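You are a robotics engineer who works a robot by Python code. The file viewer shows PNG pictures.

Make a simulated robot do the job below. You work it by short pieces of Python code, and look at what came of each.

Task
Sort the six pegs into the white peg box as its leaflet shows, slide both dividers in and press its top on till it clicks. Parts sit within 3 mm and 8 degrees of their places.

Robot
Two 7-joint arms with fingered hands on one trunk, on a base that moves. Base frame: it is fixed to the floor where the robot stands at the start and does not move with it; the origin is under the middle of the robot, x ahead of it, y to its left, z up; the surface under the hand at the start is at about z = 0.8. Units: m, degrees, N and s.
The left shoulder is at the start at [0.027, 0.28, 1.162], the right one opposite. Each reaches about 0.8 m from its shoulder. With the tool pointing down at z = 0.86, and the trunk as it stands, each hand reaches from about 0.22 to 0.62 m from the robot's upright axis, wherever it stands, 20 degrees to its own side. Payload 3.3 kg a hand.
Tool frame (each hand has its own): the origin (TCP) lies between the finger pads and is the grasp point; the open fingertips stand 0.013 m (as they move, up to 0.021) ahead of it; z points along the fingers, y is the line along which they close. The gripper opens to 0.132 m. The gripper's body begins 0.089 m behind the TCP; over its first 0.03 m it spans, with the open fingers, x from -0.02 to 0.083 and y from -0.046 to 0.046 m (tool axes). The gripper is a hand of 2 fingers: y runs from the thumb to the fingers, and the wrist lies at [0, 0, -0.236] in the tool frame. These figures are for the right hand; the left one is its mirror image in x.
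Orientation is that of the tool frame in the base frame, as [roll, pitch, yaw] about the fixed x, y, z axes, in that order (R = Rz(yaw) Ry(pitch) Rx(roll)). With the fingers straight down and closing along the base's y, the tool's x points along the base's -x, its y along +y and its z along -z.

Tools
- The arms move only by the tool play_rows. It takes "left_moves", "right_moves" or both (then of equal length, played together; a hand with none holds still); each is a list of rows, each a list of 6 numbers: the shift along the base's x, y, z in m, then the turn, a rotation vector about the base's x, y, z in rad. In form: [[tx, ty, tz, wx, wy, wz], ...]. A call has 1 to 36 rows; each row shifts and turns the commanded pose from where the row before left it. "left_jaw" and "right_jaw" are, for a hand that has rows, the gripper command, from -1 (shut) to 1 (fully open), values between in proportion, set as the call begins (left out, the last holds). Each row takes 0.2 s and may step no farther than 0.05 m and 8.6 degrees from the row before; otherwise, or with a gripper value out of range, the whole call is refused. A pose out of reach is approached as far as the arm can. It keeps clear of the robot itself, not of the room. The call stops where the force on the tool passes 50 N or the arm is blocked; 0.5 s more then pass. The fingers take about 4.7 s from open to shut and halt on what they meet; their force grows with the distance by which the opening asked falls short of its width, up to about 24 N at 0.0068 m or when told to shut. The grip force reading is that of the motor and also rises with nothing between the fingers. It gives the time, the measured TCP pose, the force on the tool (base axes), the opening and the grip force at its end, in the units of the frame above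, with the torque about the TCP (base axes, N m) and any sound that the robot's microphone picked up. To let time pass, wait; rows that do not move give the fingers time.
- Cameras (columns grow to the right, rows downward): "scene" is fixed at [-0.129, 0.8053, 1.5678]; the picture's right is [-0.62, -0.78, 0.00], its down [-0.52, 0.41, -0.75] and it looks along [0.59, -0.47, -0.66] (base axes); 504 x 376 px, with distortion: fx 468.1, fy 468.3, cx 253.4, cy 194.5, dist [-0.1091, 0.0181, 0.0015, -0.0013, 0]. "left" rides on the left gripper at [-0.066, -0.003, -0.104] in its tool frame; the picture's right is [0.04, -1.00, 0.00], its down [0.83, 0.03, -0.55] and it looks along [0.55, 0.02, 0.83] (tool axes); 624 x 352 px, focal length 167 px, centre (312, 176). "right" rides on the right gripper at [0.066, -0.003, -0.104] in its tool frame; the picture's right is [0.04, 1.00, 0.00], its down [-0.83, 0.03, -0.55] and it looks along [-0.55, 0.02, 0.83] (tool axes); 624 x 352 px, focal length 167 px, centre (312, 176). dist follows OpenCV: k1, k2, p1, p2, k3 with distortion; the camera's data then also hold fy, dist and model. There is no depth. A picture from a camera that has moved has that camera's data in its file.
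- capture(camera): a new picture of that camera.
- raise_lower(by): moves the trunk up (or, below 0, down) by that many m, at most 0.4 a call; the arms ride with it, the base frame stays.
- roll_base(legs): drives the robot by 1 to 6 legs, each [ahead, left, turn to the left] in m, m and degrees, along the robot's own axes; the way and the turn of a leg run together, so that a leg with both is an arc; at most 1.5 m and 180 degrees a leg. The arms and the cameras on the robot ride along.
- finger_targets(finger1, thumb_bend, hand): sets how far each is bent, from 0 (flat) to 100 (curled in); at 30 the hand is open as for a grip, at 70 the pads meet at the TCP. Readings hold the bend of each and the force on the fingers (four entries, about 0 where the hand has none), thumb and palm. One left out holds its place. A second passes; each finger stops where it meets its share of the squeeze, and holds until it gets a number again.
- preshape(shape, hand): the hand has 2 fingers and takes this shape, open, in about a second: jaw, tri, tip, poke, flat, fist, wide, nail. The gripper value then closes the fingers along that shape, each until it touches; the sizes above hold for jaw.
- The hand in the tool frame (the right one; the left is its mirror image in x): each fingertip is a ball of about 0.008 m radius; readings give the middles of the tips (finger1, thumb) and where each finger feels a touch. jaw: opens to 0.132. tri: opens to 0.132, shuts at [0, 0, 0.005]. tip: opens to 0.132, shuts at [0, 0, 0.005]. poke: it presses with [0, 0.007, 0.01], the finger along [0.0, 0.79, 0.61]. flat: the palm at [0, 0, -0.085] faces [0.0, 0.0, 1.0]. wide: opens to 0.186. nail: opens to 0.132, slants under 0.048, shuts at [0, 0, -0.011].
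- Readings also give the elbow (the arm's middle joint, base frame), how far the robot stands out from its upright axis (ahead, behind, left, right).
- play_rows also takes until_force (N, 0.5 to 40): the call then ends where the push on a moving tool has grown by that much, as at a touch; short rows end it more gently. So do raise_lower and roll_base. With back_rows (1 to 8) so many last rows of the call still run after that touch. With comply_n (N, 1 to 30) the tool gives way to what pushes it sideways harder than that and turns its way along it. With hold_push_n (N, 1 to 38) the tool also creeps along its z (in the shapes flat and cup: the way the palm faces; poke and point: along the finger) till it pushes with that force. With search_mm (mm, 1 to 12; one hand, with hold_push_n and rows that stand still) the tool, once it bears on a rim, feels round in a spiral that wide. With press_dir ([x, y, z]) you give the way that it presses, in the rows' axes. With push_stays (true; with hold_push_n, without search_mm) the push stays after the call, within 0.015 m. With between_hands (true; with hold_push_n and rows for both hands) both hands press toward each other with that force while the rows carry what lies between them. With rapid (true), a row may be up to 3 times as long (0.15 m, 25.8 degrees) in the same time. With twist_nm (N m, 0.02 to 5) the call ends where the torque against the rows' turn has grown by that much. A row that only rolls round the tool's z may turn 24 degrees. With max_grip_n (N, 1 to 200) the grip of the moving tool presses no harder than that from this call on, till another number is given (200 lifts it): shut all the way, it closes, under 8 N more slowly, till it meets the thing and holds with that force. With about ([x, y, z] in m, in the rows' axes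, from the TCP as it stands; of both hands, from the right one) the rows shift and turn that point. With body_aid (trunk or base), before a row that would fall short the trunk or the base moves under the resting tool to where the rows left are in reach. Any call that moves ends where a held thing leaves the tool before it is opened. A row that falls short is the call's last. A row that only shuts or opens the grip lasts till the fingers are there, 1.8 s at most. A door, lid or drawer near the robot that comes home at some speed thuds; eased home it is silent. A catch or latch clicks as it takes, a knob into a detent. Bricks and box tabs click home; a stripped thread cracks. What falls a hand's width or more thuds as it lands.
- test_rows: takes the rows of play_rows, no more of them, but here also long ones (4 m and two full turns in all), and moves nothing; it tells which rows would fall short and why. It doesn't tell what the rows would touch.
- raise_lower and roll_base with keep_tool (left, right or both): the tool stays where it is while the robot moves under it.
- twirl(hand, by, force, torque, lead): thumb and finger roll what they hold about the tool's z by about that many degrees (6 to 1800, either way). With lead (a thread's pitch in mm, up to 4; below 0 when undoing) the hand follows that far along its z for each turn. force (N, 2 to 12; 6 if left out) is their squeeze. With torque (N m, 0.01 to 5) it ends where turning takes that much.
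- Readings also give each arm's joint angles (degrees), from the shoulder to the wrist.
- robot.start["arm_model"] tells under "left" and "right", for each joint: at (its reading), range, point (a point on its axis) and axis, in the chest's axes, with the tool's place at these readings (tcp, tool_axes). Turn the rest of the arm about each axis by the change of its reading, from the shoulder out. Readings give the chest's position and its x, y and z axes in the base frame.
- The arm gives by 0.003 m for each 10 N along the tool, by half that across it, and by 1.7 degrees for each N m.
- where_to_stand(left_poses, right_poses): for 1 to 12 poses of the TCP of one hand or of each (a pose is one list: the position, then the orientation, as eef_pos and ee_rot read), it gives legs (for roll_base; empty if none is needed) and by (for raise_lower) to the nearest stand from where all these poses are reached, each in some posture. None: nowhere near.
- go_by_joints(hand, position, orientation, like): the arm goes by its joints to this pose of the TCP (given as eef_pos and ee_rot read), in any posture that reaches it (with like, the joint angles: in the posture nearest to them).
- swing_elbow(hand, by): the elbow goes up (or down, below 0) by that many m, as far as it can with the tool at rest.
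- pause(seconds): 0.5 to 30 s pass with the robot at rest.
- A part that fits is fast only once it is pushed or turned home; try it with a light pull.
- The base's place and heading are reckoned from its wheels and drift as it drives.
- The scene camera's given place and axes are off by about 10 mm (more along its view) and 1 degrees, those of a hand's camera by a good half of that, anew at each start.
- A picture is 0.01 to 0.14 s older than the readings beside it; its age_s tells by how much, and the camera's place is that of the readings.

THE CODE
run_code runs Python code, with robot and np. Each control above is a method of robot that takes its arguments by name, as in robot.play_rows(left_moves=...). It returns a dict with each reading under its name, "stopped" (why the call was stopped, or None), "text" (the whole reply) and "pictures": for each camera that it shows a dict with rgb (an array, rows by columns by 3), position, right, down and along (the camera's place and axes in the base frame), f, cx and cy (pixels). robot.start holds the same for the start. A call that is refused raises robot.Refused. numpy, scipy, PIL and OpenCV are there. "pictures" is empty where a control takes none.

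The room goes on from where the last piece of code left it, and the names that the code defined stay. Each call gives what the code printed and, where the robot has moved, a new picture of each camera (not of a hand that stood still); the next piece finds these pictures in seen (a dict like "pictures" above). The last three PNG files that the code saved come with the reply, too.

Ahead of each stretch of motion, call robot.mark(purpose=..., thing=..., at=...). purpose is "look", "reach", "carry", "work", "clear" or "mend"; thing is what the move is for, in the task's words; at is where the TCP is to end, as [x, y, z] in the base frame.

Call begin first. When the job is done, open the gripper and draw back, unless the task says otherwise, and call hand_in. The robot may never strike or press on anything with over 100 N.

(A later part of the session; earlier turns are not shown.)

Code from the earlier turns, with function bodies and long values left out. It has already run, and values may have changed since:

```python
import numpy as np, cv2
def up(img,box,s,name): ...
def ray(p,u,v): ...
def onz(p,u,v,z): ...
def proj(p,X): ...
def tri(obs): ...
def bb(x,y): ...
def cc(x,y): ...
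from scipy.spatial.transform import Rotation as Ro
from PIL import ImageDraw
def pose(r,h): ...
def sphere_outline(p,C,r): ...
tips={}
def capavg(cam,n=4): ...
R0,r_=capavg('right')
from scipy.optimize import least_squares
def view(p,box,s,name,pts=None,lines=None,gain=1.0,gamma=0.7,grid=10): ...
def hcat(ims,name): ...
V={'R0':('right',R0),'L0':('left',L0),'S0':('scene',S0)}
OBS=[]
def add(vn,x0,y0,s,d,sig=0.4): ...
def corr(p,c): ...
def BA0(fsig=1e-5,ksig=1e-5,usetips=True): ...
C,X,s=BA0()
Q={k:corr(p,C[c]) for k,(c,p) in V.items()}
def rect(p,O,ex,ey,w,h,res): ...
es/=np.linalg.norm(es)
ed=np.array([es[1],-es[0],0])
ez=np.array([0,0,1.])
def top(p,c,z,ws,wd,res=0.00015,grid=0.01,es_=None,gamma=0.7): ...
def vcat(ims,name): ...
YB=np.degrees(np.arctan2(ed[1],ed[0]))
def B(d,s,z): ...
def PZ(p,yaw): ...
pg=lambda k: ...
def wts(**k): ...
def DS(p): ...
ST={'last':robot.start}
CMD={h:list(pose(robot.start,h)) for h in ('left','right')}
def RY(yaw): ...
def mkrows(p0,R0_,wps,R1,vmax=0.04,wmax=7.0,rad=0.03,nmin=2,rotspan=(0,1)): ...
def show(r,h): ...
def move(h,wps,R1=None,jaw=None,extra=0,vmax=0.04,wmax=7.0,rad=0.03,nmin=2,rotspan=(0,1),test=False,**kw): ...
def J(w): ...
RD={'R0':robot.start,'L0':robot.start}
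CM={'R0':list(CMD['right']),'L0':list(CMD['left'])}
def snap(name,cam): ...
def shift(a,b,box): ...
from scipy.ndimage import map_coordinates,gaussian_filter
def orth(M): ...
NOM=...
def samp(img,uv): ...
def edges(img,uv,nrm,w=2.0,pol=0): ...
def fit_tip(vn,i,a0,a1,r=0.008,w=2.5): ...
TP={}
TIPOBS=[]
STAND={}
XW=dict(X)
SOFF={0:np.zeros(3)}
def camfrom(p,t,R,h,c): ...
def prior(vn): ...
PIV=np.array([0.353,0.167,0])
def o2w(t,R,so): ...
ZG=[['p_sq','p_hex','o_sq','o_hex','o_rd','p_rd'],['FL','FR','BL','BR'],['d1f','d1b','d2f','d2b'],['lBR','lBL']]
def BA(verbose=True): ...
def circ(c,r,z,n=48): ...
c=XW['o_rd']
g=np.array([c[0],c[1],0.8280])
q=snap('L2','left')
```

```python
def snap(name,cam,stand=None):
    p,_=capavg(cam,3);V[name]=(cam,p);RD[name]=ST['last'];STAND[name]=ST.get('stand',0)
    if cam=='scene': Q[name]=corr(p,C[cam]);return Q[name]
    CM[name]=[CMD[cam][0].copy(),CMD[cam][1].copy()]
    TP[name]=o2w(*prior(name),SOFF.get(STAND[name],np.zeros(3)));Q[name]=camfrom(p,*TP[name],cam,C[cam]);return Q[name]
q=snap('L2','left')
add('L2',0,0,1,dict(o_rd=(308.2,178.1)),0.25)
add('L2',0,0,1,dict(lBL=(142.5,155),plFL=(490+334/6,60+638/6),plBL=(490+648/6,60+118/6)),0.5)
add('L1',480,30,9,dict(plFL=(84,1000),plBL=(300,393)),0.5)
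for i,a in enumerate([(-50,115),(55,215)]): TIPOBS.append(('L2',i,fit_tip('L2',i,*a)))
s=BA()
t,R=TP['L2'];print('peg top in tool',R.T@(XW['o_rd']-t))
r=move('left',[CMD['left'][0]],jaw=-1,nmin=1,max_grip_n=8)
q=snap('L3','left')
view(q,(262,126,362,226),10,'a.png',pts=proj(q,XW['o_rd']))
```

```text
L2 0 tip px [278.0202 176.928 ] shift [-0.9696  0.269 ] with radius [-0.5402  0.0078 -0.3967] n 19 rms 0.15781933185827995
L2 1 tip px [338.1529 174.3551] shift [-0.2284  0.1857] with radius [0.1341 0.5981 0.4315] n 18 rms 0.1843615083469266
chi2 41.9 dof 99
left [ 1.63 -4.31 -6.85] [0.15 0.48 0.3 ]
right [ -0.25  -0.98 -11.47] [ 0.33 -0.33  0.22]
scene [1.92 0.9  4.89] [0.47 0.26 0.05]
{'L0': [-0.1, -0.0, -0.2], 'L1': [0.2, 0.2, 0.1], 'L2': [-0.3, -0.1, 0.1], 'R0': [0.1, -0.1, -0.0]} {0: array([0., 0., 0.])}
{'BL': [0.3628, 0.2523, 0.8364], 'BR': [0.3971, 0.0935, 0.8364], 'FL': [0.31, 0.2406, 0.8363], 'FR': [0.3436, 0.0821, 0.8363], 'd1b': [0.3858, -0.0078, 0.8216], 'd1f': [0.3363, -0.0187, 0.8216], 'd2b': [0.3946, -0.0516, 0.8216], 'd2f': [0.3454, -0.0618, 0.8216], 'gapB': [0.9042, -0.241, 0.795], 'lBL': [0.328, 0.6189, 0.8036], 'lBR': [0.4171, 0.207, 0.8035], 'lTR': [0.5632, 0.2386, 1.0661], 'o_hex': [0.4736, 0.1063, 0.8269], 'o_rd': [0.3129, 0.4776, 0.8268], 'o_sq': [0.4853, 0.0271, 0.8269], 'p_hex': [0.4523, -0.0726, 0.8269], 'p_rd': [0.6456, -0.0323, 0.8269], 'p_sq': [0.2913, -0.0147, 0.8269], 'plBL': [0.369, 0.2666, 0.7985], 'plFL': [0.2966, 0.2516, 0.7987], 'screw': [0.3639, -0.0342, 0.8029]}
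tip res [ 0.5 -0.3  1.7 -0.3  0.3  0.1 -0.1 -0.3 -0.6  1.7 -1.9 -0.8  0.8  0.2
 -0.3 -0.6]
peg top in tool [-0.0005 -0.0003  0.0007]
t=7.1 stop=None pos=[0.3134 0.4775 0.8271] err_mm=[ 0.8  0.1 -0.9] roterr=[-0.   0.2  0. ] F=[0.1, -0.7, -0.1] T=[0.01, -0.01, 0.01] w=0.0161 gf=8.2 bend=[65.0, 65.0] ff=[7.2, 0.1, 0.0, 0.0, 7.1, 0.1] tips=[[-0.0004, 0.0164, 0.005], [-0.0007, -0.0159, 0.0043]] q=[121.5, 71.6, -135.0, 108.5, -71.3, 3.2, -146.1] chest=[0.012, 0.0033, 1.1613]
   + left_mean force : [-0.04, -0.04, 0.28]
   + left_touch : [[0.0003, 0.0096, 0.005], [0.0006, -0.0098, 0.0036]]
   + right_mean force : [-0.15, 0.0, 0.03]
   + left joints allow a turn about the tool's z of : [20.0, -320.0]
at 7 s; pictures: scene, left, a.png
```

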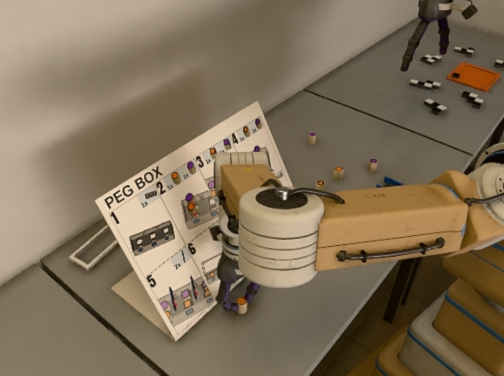

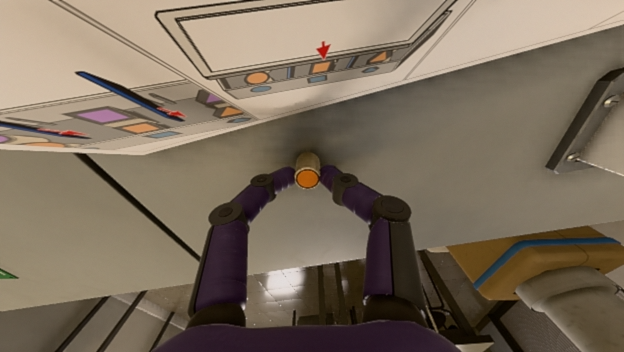

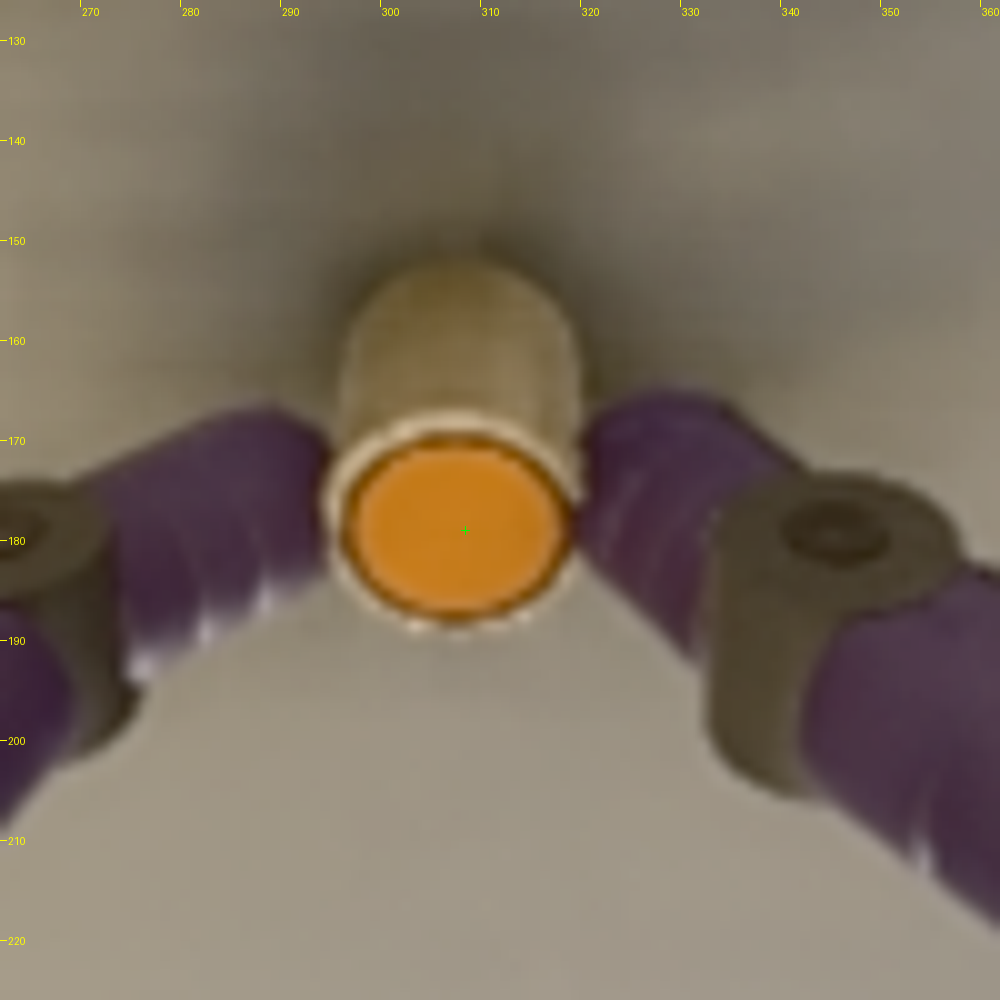

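```python
def RT(yaw,tilt=0,pitch=0): return Ro.from_rotvec(np.radians(tilt)*ed+np.radians(pitch)*es).as_matrix()@RY(yaw)
Bc=np.mean([XW[k] for k in ['FL','FR','BL','BR']],0)
R1=RT(0,3);g=B(-0.012,0.0535,0.848)-R1@np.array([0,0,0.0285])
robot.mark(purpose='carry',thing='orange round peg',at=[g[0],g[1],0.838])
p0=CMD['left'][0]
r=move('left',[p0+[0,0,0.07],g+[0,0,0.02],g],R1,vmax=0.035,rotspan=(0.15,0.9))
q=snap('L4','left')
view(q,(250,90,480,220),7,'a.png',pts=proj(q,np.array([XW[k] for k in ['FL','BL','FR','BR']])))
view(q,(400,0,624,220),6,'b.png',pts=proj(q,np.array([XW[k] for k in ['o_hex','o_sq','p_hex','p_sq','screw','d1f','d1b','d2f','d2b']])))
```

```text
t=10.5 stop=None pos=[0.3302 0.2143 0.8767] err_mm=[-0.5 -1.1  0.2] roterr=[ 0.07 -0.23  0.18] F=[0.1, -0.5, -0.4] T=[-0.03, 0.0, 0.05] w=0.0161 gf=8.5 bend=[65.0, 65.0] ff=[7.2, 0.1, 0.0, 0.1, 7.2, 0.0] tips=[[-0.0004, 0.0164, 0.005], [-0.0007, -0.0159, 0.0043]] q=[114.6, 25.5, -115.4, 121.2, -69.6, 10.1, -87.3] chest=[0.0125, 0.0013, 1.1625]
   + left_touch : [[-0.0005, 0.0102, 0.006], [0.0002, -0.0105, 0.0035]]
   + left joints allow a turn about the tool's z of : [80.0, -260.0]
at 10 s; pictures: scene, left, a.png, b.png
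```

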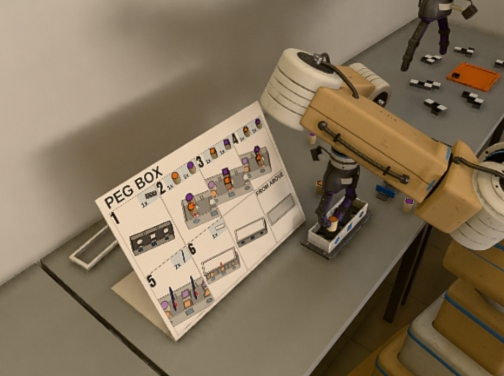

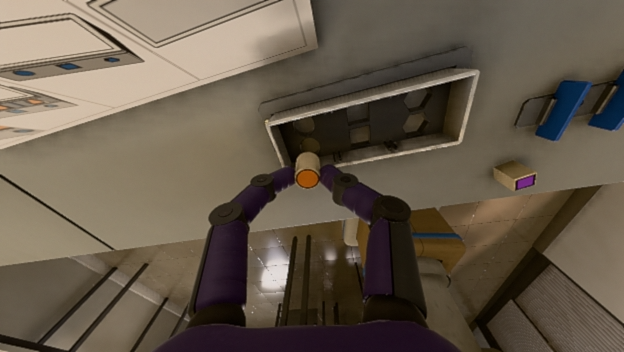

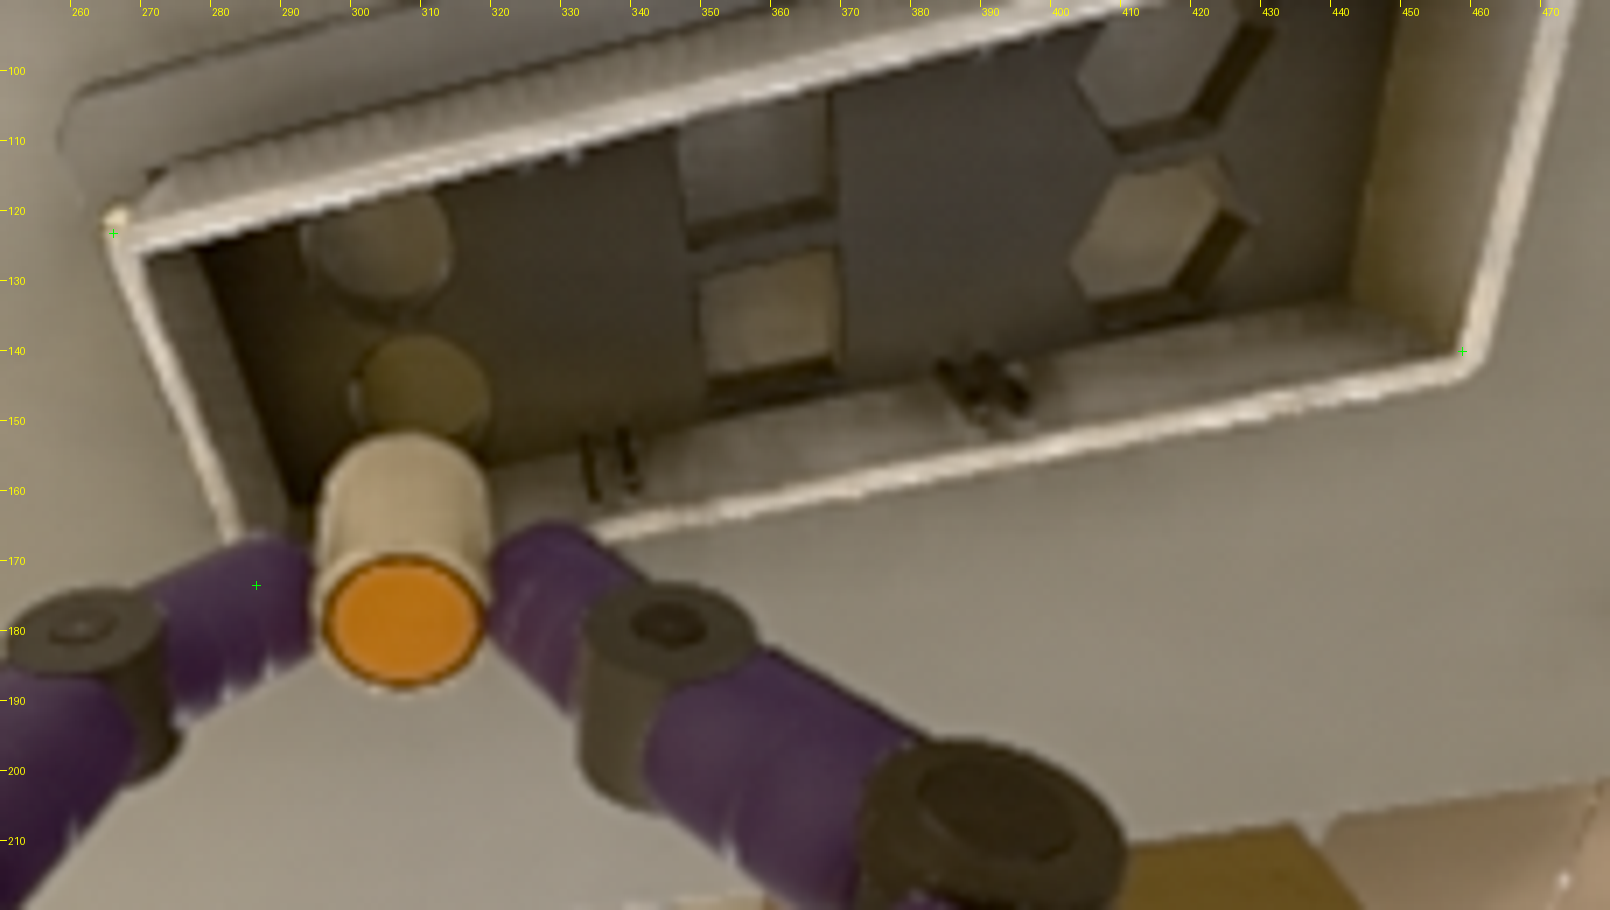

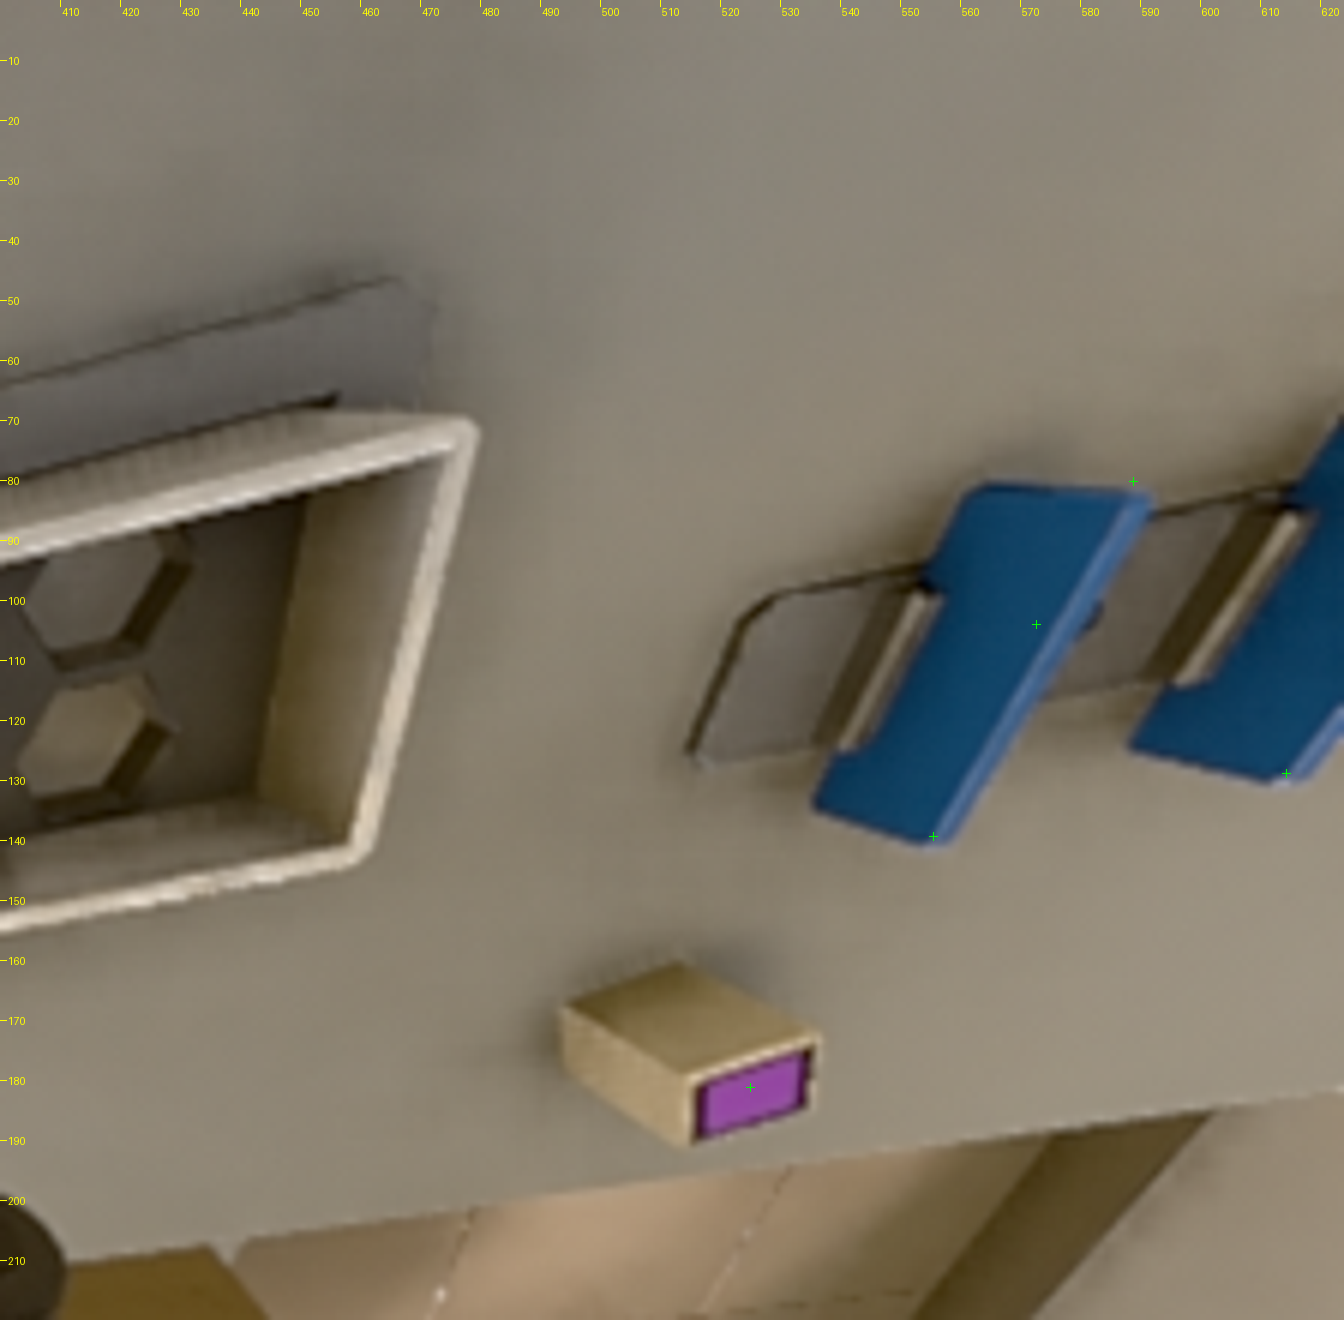

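```python
add('L4',0,0,1,dict(BL=(268.3,124),BR=(477,72.8),FR=(460,142.2),p_sq=(525.7,182.3)),0.4)
add('L4',400,0,6,dict(d1b=(1143,494),d1f=(937,845),d2f=(1287,781)),0.7)
add('L4',0,0,1,dict(lBR=(317.3,48.5)),0.7)
s=BA()
def setbox():
    global Bc,es,ed,YB
    Bc=np.mean([XW[k] for k in ['FL','FR','BL','BR']],0)
    es=(XW['FL']+XW['BL']-XW['FR']-XW['BR']);es[2]=0;es/=np.linalg.norm(es);ed=np.array([es[1],-es[0],0]);YB=np.degrees(np.arctan2(ed[1],ed[0]));print(Bc,YB)
setbox();q=Q['L4']
F={'hfR':(1258,222),'hfFR':(1208,315),'hfFL':(1098,332),'hfL':(1068,262),'hfBL':(1117,180),'hfBR':(1222,155),'hbR':(1277,30),'hbFR':(1222,133),'hbFL':(1115,153),'hbL':(1075,78),'sfBL':(697,275),'sfBR':(838,246),'sfFR':(845,378),'sfFL':(708,402),'sbFL':(688,250),'sbFR':(837,217),'floorFR':(1350,296)}
for z in (0.8135,0.815,0.8165):
    print(z,{k:(DS(onz(q,250+x/7,90+y/7,z))[:2]*1000).round(1).tolist() for k,(x,y) in F.items()})
def bright(q,g): q=dict(q);q['rgb']=q['rgb']*g;return q
vcat([top(bright(q,1.8),Bc,0.815,0.095,0.035,0.00012),top(q,Bc,Bc[2],0.095,0.035,0.00012)],'a.png')
```

```text
chi2 54.6 dof 115
left [ 1.62 -4.53 -6.88] [0.06 0.47 0.31]
right [ -0.17  -0.7  -11.49] [ 0.45 -0.37  0.23]
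scene [ 0.6  -0.06  4.72] [0.4  0.36 0.03]
{'L0': [-0.2, -0.2, -0.2], 'L1': [0.1, 0.1, 0.2], 'L2': [-0.5, -0.2, 0.1], 'L4': [0.6, 0.8, -0.2], 'R0': [0.1, -0.3, -0.1]} {0: array([0., 0., 0.])}
{'BL': [0.3625, 0.2516, 0.8363], 'BR': [0.3958, 0.093, 0.8363], 'FL': [0.3096, 0.2402, 0.8363], 'FR': [0.3427, 0.0816, 0.8363], 'd1b': [0.3851, -0.0086, 0.8215], 'd1f': [0.3356, -0.0191, 0.8215], 'd2b': [0.3938, -0.052, 0.8215], 'd2f': [0.3448, -0.0619, 0.8215], 'gapB': [0.9028, -0.2415, 0.7944], 'lBL': [0.3277, 0.6188, 0.8034], 'lBR': [0.4162, 0.2072, 0.8034], 'lTR': [0.5631, 0.2381, 1.0655], 'o_hex': [0.4729, 0.1059, 0.8267], 'o_rd': [0.3126, 0.4774, 0.8266], 'o_sq': [0.4846, 0.0266, 0.8267], 'p_hex': [0.4515, -0.0731, 0.8267], 'p_rd': [0.6445, -0.0327, 0.8267], 'p_sq': [0.2906, -0.0153, 0.8267], 'plBL': [0.3687, 0.2658, 0.798], 'plFL': [0.296, 0.2508, 0.7983], 'screw': [0.3631, -0.0346, 0.8029]}
tip res [ 0.6 -0.3  1.7 -0.3  0.4  0.2  0.  -0.2 -0.5  1.7 -1.9 -0.8  0.8  0.3
 -0.3 -0.5]
[0.3526 0.1666 0.8363] 11.807388424053299
0.8135 {'hfR': [-11.9, -65.9], 'hfFR': [-24.4, -60.8], 'hfFL': [-23.6, -45.7], 'hfL': [-11.8, -41.0], 'hfBL': [-1.6, -46.9], 'hfBR': [-1.4, -60.1], 'hbR': [13.2, -65.0], 'hbFR': [1.6, -59.8], 'hbFL': [2.2, -46.4], 'hbL': [13.2, -40.8], 'sfBL': [-1.8, 10.1], 'sfBR': [-2.2, -9.7], 'sfFR': [-22.7, -9.7], 'sfFL': [-22.1, 10.9], 'sbFL': [2.1, 10.9], 'sbFR': [2.0, -9.8], 'floorFR': [-25.9, -79.7]}
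0.815 {'hfR': [-11.3, -65.1], 'hfFR': [-23.7, -60.0], 'hfFL': [-22.8, -45.1], 'hfL': [-11.2, -40.4], 'hfBL': [-1.1, -46.2], 'hfBR': [-0.8, -59.3], 'hbR': [13.6, -64.2], 'hbFR': [2.1, -59.0], 'hbFL': [2.7, -45.7], 'hbL': [13.6, -40.2], 'sfBL': [-1.3, 10.3], 'sfBR': [-1.6, -9.4], 'sfFR': [-22.0, -9.3], 'sfFL': [-21.3, 11.0], 'sbFL': [2.6, 11.1], 'sbFR': [2.5, -9.5], 'floorFR': [-25.2, -78.8]}
0.8165 {'hfR': [-10.6, -64.2], 'hfFR': [-22.9, -59.2], 'hfFL': [-22.1, -44.4], 'hfL': [-10.6, -39.8], 'hfBL': [-0.5, -45.6], 'hfBR': [-0.3, -58.6], 'hbR': [14.0, -63.4], 'hbFR': [2.6, -58.3], 'hbFL': [3.2, -45.1], 'hbL': [14.0, -39.6], 'sfBL': [-0.7, 10.4], 'sfBR': [-1.1, -9.1], 'sfFR': [-21.2, -9.0], 'sfFL': [-20.6, 11.1], 'sbFL': [3.1, 11.2], 'sbFR': [3.0, -9.2], 'floorFR': [-24.4, -77.8]}
at 10 s; pictures: a.png
```

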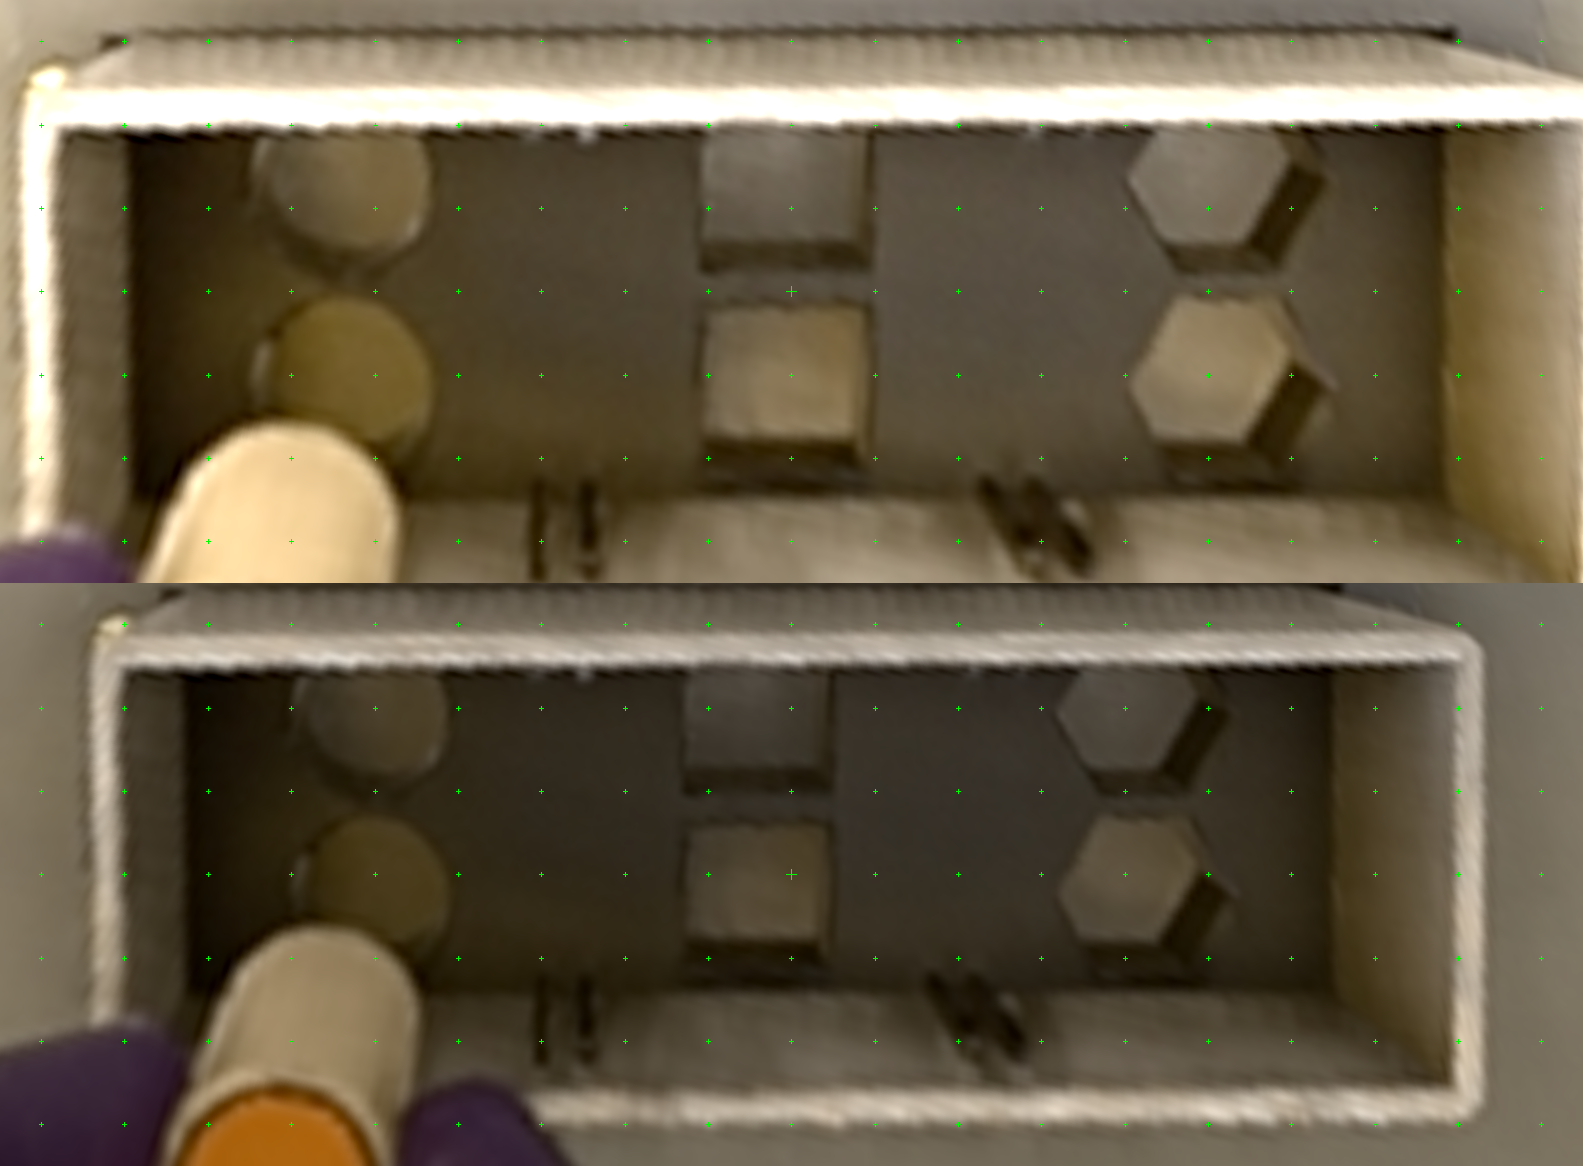

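```python
from scipy.ndimage import spline_filter
def prep(img): 
    I=(np.clip(img,0,255)/255)**0.8*255
    return [spline_filter(I[...,c],3,mode='nearest') for c in range(3)]
def edges2(Ic,uv,nrm,w,pol):
    ts=np.arange(-w,w+1e-6,0.1);G=uv[:,None]+ts[None,:,None]*nrm[:,None]
    sp=lambda U:np.stack([map_coordinates(c,[U[...,1]-0.5,U[...,0]-0.5],order=3,mode='nearest',prefilter=False) for c in Ic],-1)
    g=sp(G+0.5*nrm[:,None])-sp(G-0.5*nrm[:,None])
    m=np.where(pol[:,None]==0,np.linalg.norm(g,axis=-1),pol[:,None]*g.sum(-1)/1.73)
    i=m.argmax(1);Hh,Ww=Ic[0].shape
    ok=(i>0)&(i<len(ts)-1)&(uv[:,0]>3)&(uv[:,0]<Ww-3)&(uv[:,1]>3)&(uv[:,1]<Hh-3)
    return uv+ts[i][:,None]*nrm,m.max(1)*ok
# a curve = (points, tangents, outward dirs, polarity along outward)
def seg(a,b,out,pol=0,step=0.0015,m=0.001):
    a=np.array(a,float);b=np.array(b,float);Ln=np.linalg.norm(b-a);t=(b-a)/Ln;u=np.linspace(m,Ln-m,max(2,int(Ln/step)))
    return np.c_[a+u[:,None]*t,np.tile(t,(len(u),1)),np.tile(out,(len(u),1)),np.full(len(u),pol)]
def arc(c,r,a0,a1,pol=0,n=None):
    a=np.radians(np.linspace(a0,a1,n or max(3,int(abs(a1-a0)/9))));o=np.c_[np.cos(a),np.sin(a),0*a]
    return np.c_[np.array(c)+r*o,np.c_[-np.sin(a),np.cos(a),0*a],o,np.full(len(a),pol)]
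def xf(Cv,t,R): return np.c_[Cv[:,:3]@R.T+t,Cv[:,3:6]@R.T,Cv[:,6:9]@R.T,Cv[:,9]]
def fitm(qs,fn,x0,sig,ws=(2.5,1.5,1.0,1.0),masks=None,thr=4,xp=None,spx=0.35):
    if isinstance(qs,dict): qs=[qs];fn0=fn;fn=lambda x:[fn0(x)];masks=[masks]
    masks=masks or [None]*len(qs)
    Is=[prep(q['rgb']) for q in qs];x=np.array(x0,float);sig=np.array(sig,float);xp=x.copy() if xp is None else xp
    for w in ws:
        D=[]
        for q,I,Cv,mk in zip(qs,Is,fn(x),masks):
            uv=proj(q,Cv[:,:3]);t=proj(q,Cv[:,:3]+1e-4*Cv[:,3:6])-uv;o=proj(q,Cv[:,:3]+1e-4*Cv[:,6:9])-uv
            n=np.c_[t[:,1],-t[:,0]];n/=np.linalg.norm(n,axis=1)[:,None];n*=np.sign((n*o).sum(1)+1e-12)[:,None]
            e,m=edges2(I,uv,n,w,Cv[:,9]);ok=m>thr
            if mk is not None: ok&=mk[np.clip(uv[:,1].astype(int),0,mk.shape[0]-1),np.clip(uv[:,0].astype(int),0,mk.shape[1]-1)]==0
            D.append((e,n,ok))
        def f(y):
            xx=xp+y*sig
            rr=np.concatenate([((proj(q,Cv[ok,:3])-e[ok])*n[ok]).sum(1)/spx for q,Cv,(e,n,ok) in zip(qs,fn(xx),D)])
            return np.r_[np.sign(rr)*np.sqrt(np.log1p(rr**2)),y]
        s=least_squares(f,(x-xp)/sig,max_nfev=20);x=xp+s.x*sig
    Jm=s.jac;sd=np.sqrt(np.diag(np.linalg.inv(Jm.T@Jm)))*sig
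    return x,sd,dict(n=[int(d[2].sum()) for d in D],med=float(np.median(np.abs(s.fun[:-len(x)]))*spx),E=[d[0][d[2]] for d in D],M=[proj(q,Cv[:,:3]) for q,Cv in zip(qs,fn(x))])
def dots(q,box,s,name,sets,gain=1.0,gamma=0.7):
    im=view(q,box,s,None,gain=gain,gamma=gamma);d=ImageDraw.Draw(im)
    for pts_,col in sets:
        for u,v in pts_: x=(u-int(box[0]))*s;y=(v-int(box[1]))*s;d.ellipse([x-1,y-1,x+1,y+1],fill=col)
    if name:im.save(name)
    return im
def handmask(q,extra=None):
    m=np.zeros(q['rgb'].shape[:2],np.uint8)
    cv2.fillPoly(m,[np.array([(150,352),(190,215),(245,168),(282,161),(333,160),(362,167),(425,205),(470,352),(355,352),(362,228),(330,210),(308,193),(275,208),(252,232),(252,352)])],1)
    m[295:]=1
    if extra is not None: cv2.fillConvexPoly(m,cv2.convexHull(np.round(extra).astype(np.int32)),1);m=cv2.dilate(m,np.ones((3,3),np.uint8))
    return m
# box frame: x=d, y=s, z from the rim
BP=dict(hl=0.0798,hw=0.0257,wt=0.003,fl=0.023,sp=0.0532,dp=0.0124,rr=0.011,sq=0.0102,hx=0.0123,dq=0.012)
def boxcurves(b,holes=('rf','rb','sf','sb','hf','hb')):
    Cs=[]
    for k,pol in ((0,1),(b['wt'],-1)):
        l=b['hl']+k;w=b['hw']+k
        for sg in (1,-1):
            Cs+=[seg([sg*w,-0.076,0],[sg*w,0.076,0],[sg,0,0],pol,0.003),seg([-0.022,sg*l,0],[0.022,sg*l,0],[0,sg,0],pol,0.002)]
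    z=-b['fl']
    for h in holes:
        sg=-1 if h[1]=='f' else 1
        if h[0]=='r':Cs.append(arc([sg*b['dp'],b['sp'],z],b['rr'],0,351,n=40))
        else:
            n,R_,a0,c=(4,b['sq']*2**.5,45,[sg*b['dq'],0,z]) if h[0]=='s' else (6,b['hx'],30,[sg*b['dp'],-b['sp'],z])
            for i in range(n):
                a=np.radians(a0+360/n*np.array([i,i+1,i+.5]));v=np.c_[np.cos(a),np.sin(a),0*a]
                u=np.linspace(0.15,0.85,8 if n==4 else 5)[:,None];t=v[1]-v[0]
                Cs.append(np.c_[c+R_*(v[0]+u*t),np.tile(t/np.linalg.norm(t),(len(u),1)),np.tile(v[2],(len(u),1)),np.zeros(len(u))])
    return np.vstack(Cs)
def RB(): return np.array([ed,es,ez]).T
def boxvis(q,Cv,t,R):
    o=R.T@(q['position']-t);P_=Cv[:,:3];k=(0-P_[:,2])/(o[2]-P_[:,2]);I=P_+(o-P_)*k[:,None]
    fl=P_[:,2]<-0.001
    vis=(np.abs(I[:,0])<BP['hw']-0.002)&(np.abs(I[:,1])<BP['hl']-0.002)
    return np.where(fl,vis,True)
def pegcurves(x,kind,h,H=0.028):
    sg=-1 if h=='left' else 1   # camera side along tool x
    a=180 if sg<0 else 0
    if kind=='r':
        Cs=[arc([0,0,0],x[6],0,351,pol=1),arc([0,0,H+0.0004],x[7],a-75,a+75)]
        for s_ in (1,-1): Cs.append(seg([sg*0.0016,s_*x[7]*0.988,0.018],[sg*0.0016,s_*x[7]*0.988,0.027],[0,s_,0]))
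    R=Ro.from_rotvec(x[3:6]).as_matrix()
    return xf(np.vstack(Cs),x[:3],R)
def toolcam(vn): h=V[vn][0];return camfrom(V[vn][1],np.zeros(3),np.eye(3),h,C[h])
for vn in ['L2','L3','L4']:
    qt=toolcam(vn)
    xp_,sd,inf=fitm(qt,lambda x:pegcurves(x,'r','left'),[0,0,0.0007,0,0,0,0.0093,0.0105],[0.002,0.002,0.0001,0.1,0.1,1e-4,0.001,0.0005])
    print(vn,xp_[:3]*1000,np.degrees(xp_[3:6]),xp_[6:]*1000,inf['n'],inf['med'],'bottom',1000*(xp_[:3]+Ro.from_rotvec(xp_[3:6]).apply([0,0,0.0284])))
dots(qt,(282,135,335,200),14,'a.png',[(inf['M'][0],(0,255,255)),(inf['E'][0],(255,0,0))])
pm=inf['M'][0]
keys=list(BP);Cv0=boxcurves(BP);vis=boxvis(q,Cv0,Bc,RB())
def fn(x): return xf(boxcurves(dict(zip(keys,x[6:])))[vis],Bc+RB()@x[:3],RB()@Ro.from_rotvec(x[3:6]).as_matrix())
xb,sd,inf=fitm(q,fn,np.r_[np.zeros(6),list(BP.values())],[0.002,0.002,0.0003,0.001,0.001,0.01]+[0.001]*10,ws=(1.5,1.2,1.0),masks=handmask(q,pm),thr=3)
print(xb[:3]*1000,np.degrees(xb[3:6]),{k:round(v*1000,2) for k,v in zip(keys,xb[6:])},sd*1000,inf['n'],inf['med'])
dots(q,(255,60,485,180),7,'b.png',[(inf['M'][0],(0,255,255)),(inf['E'][0],(255,0,0))],gain=1.3)
```

```text
L2 [-0.5148 -0.4102  0.7024] [0.0474 2.1007 0.    ] [ 9.0008 10.5684] [66] 0.08714365710495045 bottom [ 0.5262 -0.4337 29.0833]
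L3 [0.415  0.1914 0.7018] [0.2354 2.7507 0.    ] [ 9.0259 10.811 ] [66] 0.09395315183004707 bottom [ 1.7779  0.0748 29.0688]
L4 [0.4159 0.1608 0.701 ] [-0.2974  2.0855  0.    ] [ 9.0803 10.9289] [67] 0.09216681053775594 bottom [ 1.4495  0.3082 29.0818]
[-0.3482  0.5408  0.0487] [ 0.0025 -0.0035  0.1835] {'hl': np.float64(79.98), 'hw': np.float64(25.74), 'wt': np.float64(3.51), 'fl': np.float64(23.73), 'sp': np.float64(53.99), 'dp': np.float64(12.49), 'rr': np.float64(11.04), 'sq': np.float64(9.8), 'hx': np.float64(12.33), 'dq': np.float64(12.14)} [0.1249 0.0762 0.2926 0.9622 0.9695 0.6407 0.1689 0.0667 0.0457 0.2062
 0.1365 0.0932 0.0757 0.08   0.0863 0.1404] [374] 0.17589704860761043
at 10 s; pictures: a.png, b.png
```

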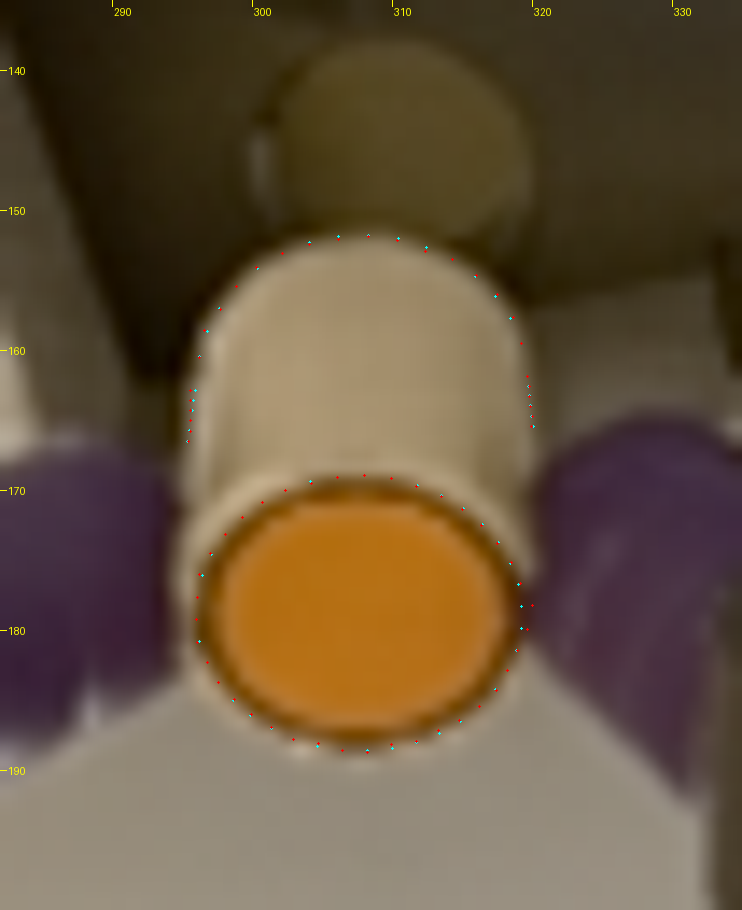

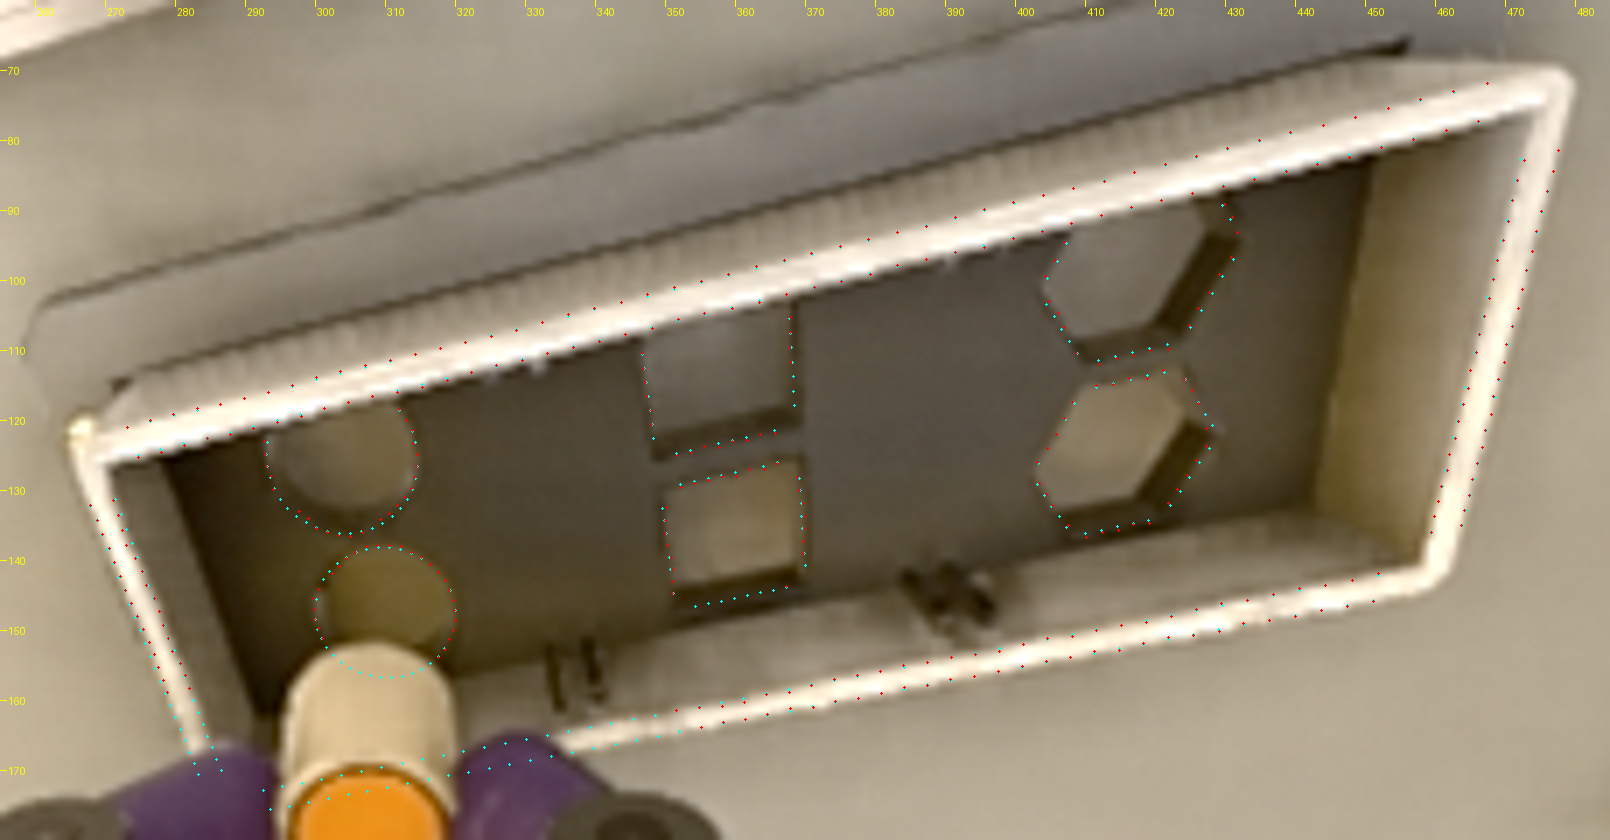

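```python
BP.update(dict(zip(keys,xb[6:])));BP['sq']=0.0101
def prism(c,R_,n,a0,z): a=np.radians(a0+360/n*np.arange(n+1));return np.c_[c[0]+R_*np.cos(a),c[1]+R_*np.sin(a),np.full(n+1,z)]
c=onz(q,525.7,182.3,0.8267)
hcat([view(q,(485,152,545,198),13,None),view(q,(485,152,545,198),13,None,lines=[proj(q,prism(c,0.0095*2**.5,4,45+12+21,z)) for z in (0.8263,0.8003)])],'a.png')
qs=snap('S4','scene');t,R=TP['L4']
hcat([view(qs,(310,205,350,245),16,None),view(qs,(310,205,350,245),16,None,lines=[proj(qs,circ([0,0,0],0.0105,z)@R.T+t) for z in (0.001,0.027)])],'b.png')
for vn in ['L1','L2']:
    qq=Q[vn];c=XW['o_rd']
    def fn(x): return np.vstack([arc([x[0],x[1],c[2]],0.009,0,351,pol=1),arc([x[0],x[1],c[2]-x[2]],0.0105,-70,70)])
    x,sd,inf=fitm(qq,fn,[c[0],c[1],0.027],[0.001,0.001,0.003]);print(vn,x,sd)
```

```text
L1 [0.3121 0.4775 0.0262] [0.0001 0.0001 0.0006]
L2 [0.3126 0.4773 0.0261] [0.0001 0.0001 0.0004]
at 10 s; pictures: a.png, b.png
```

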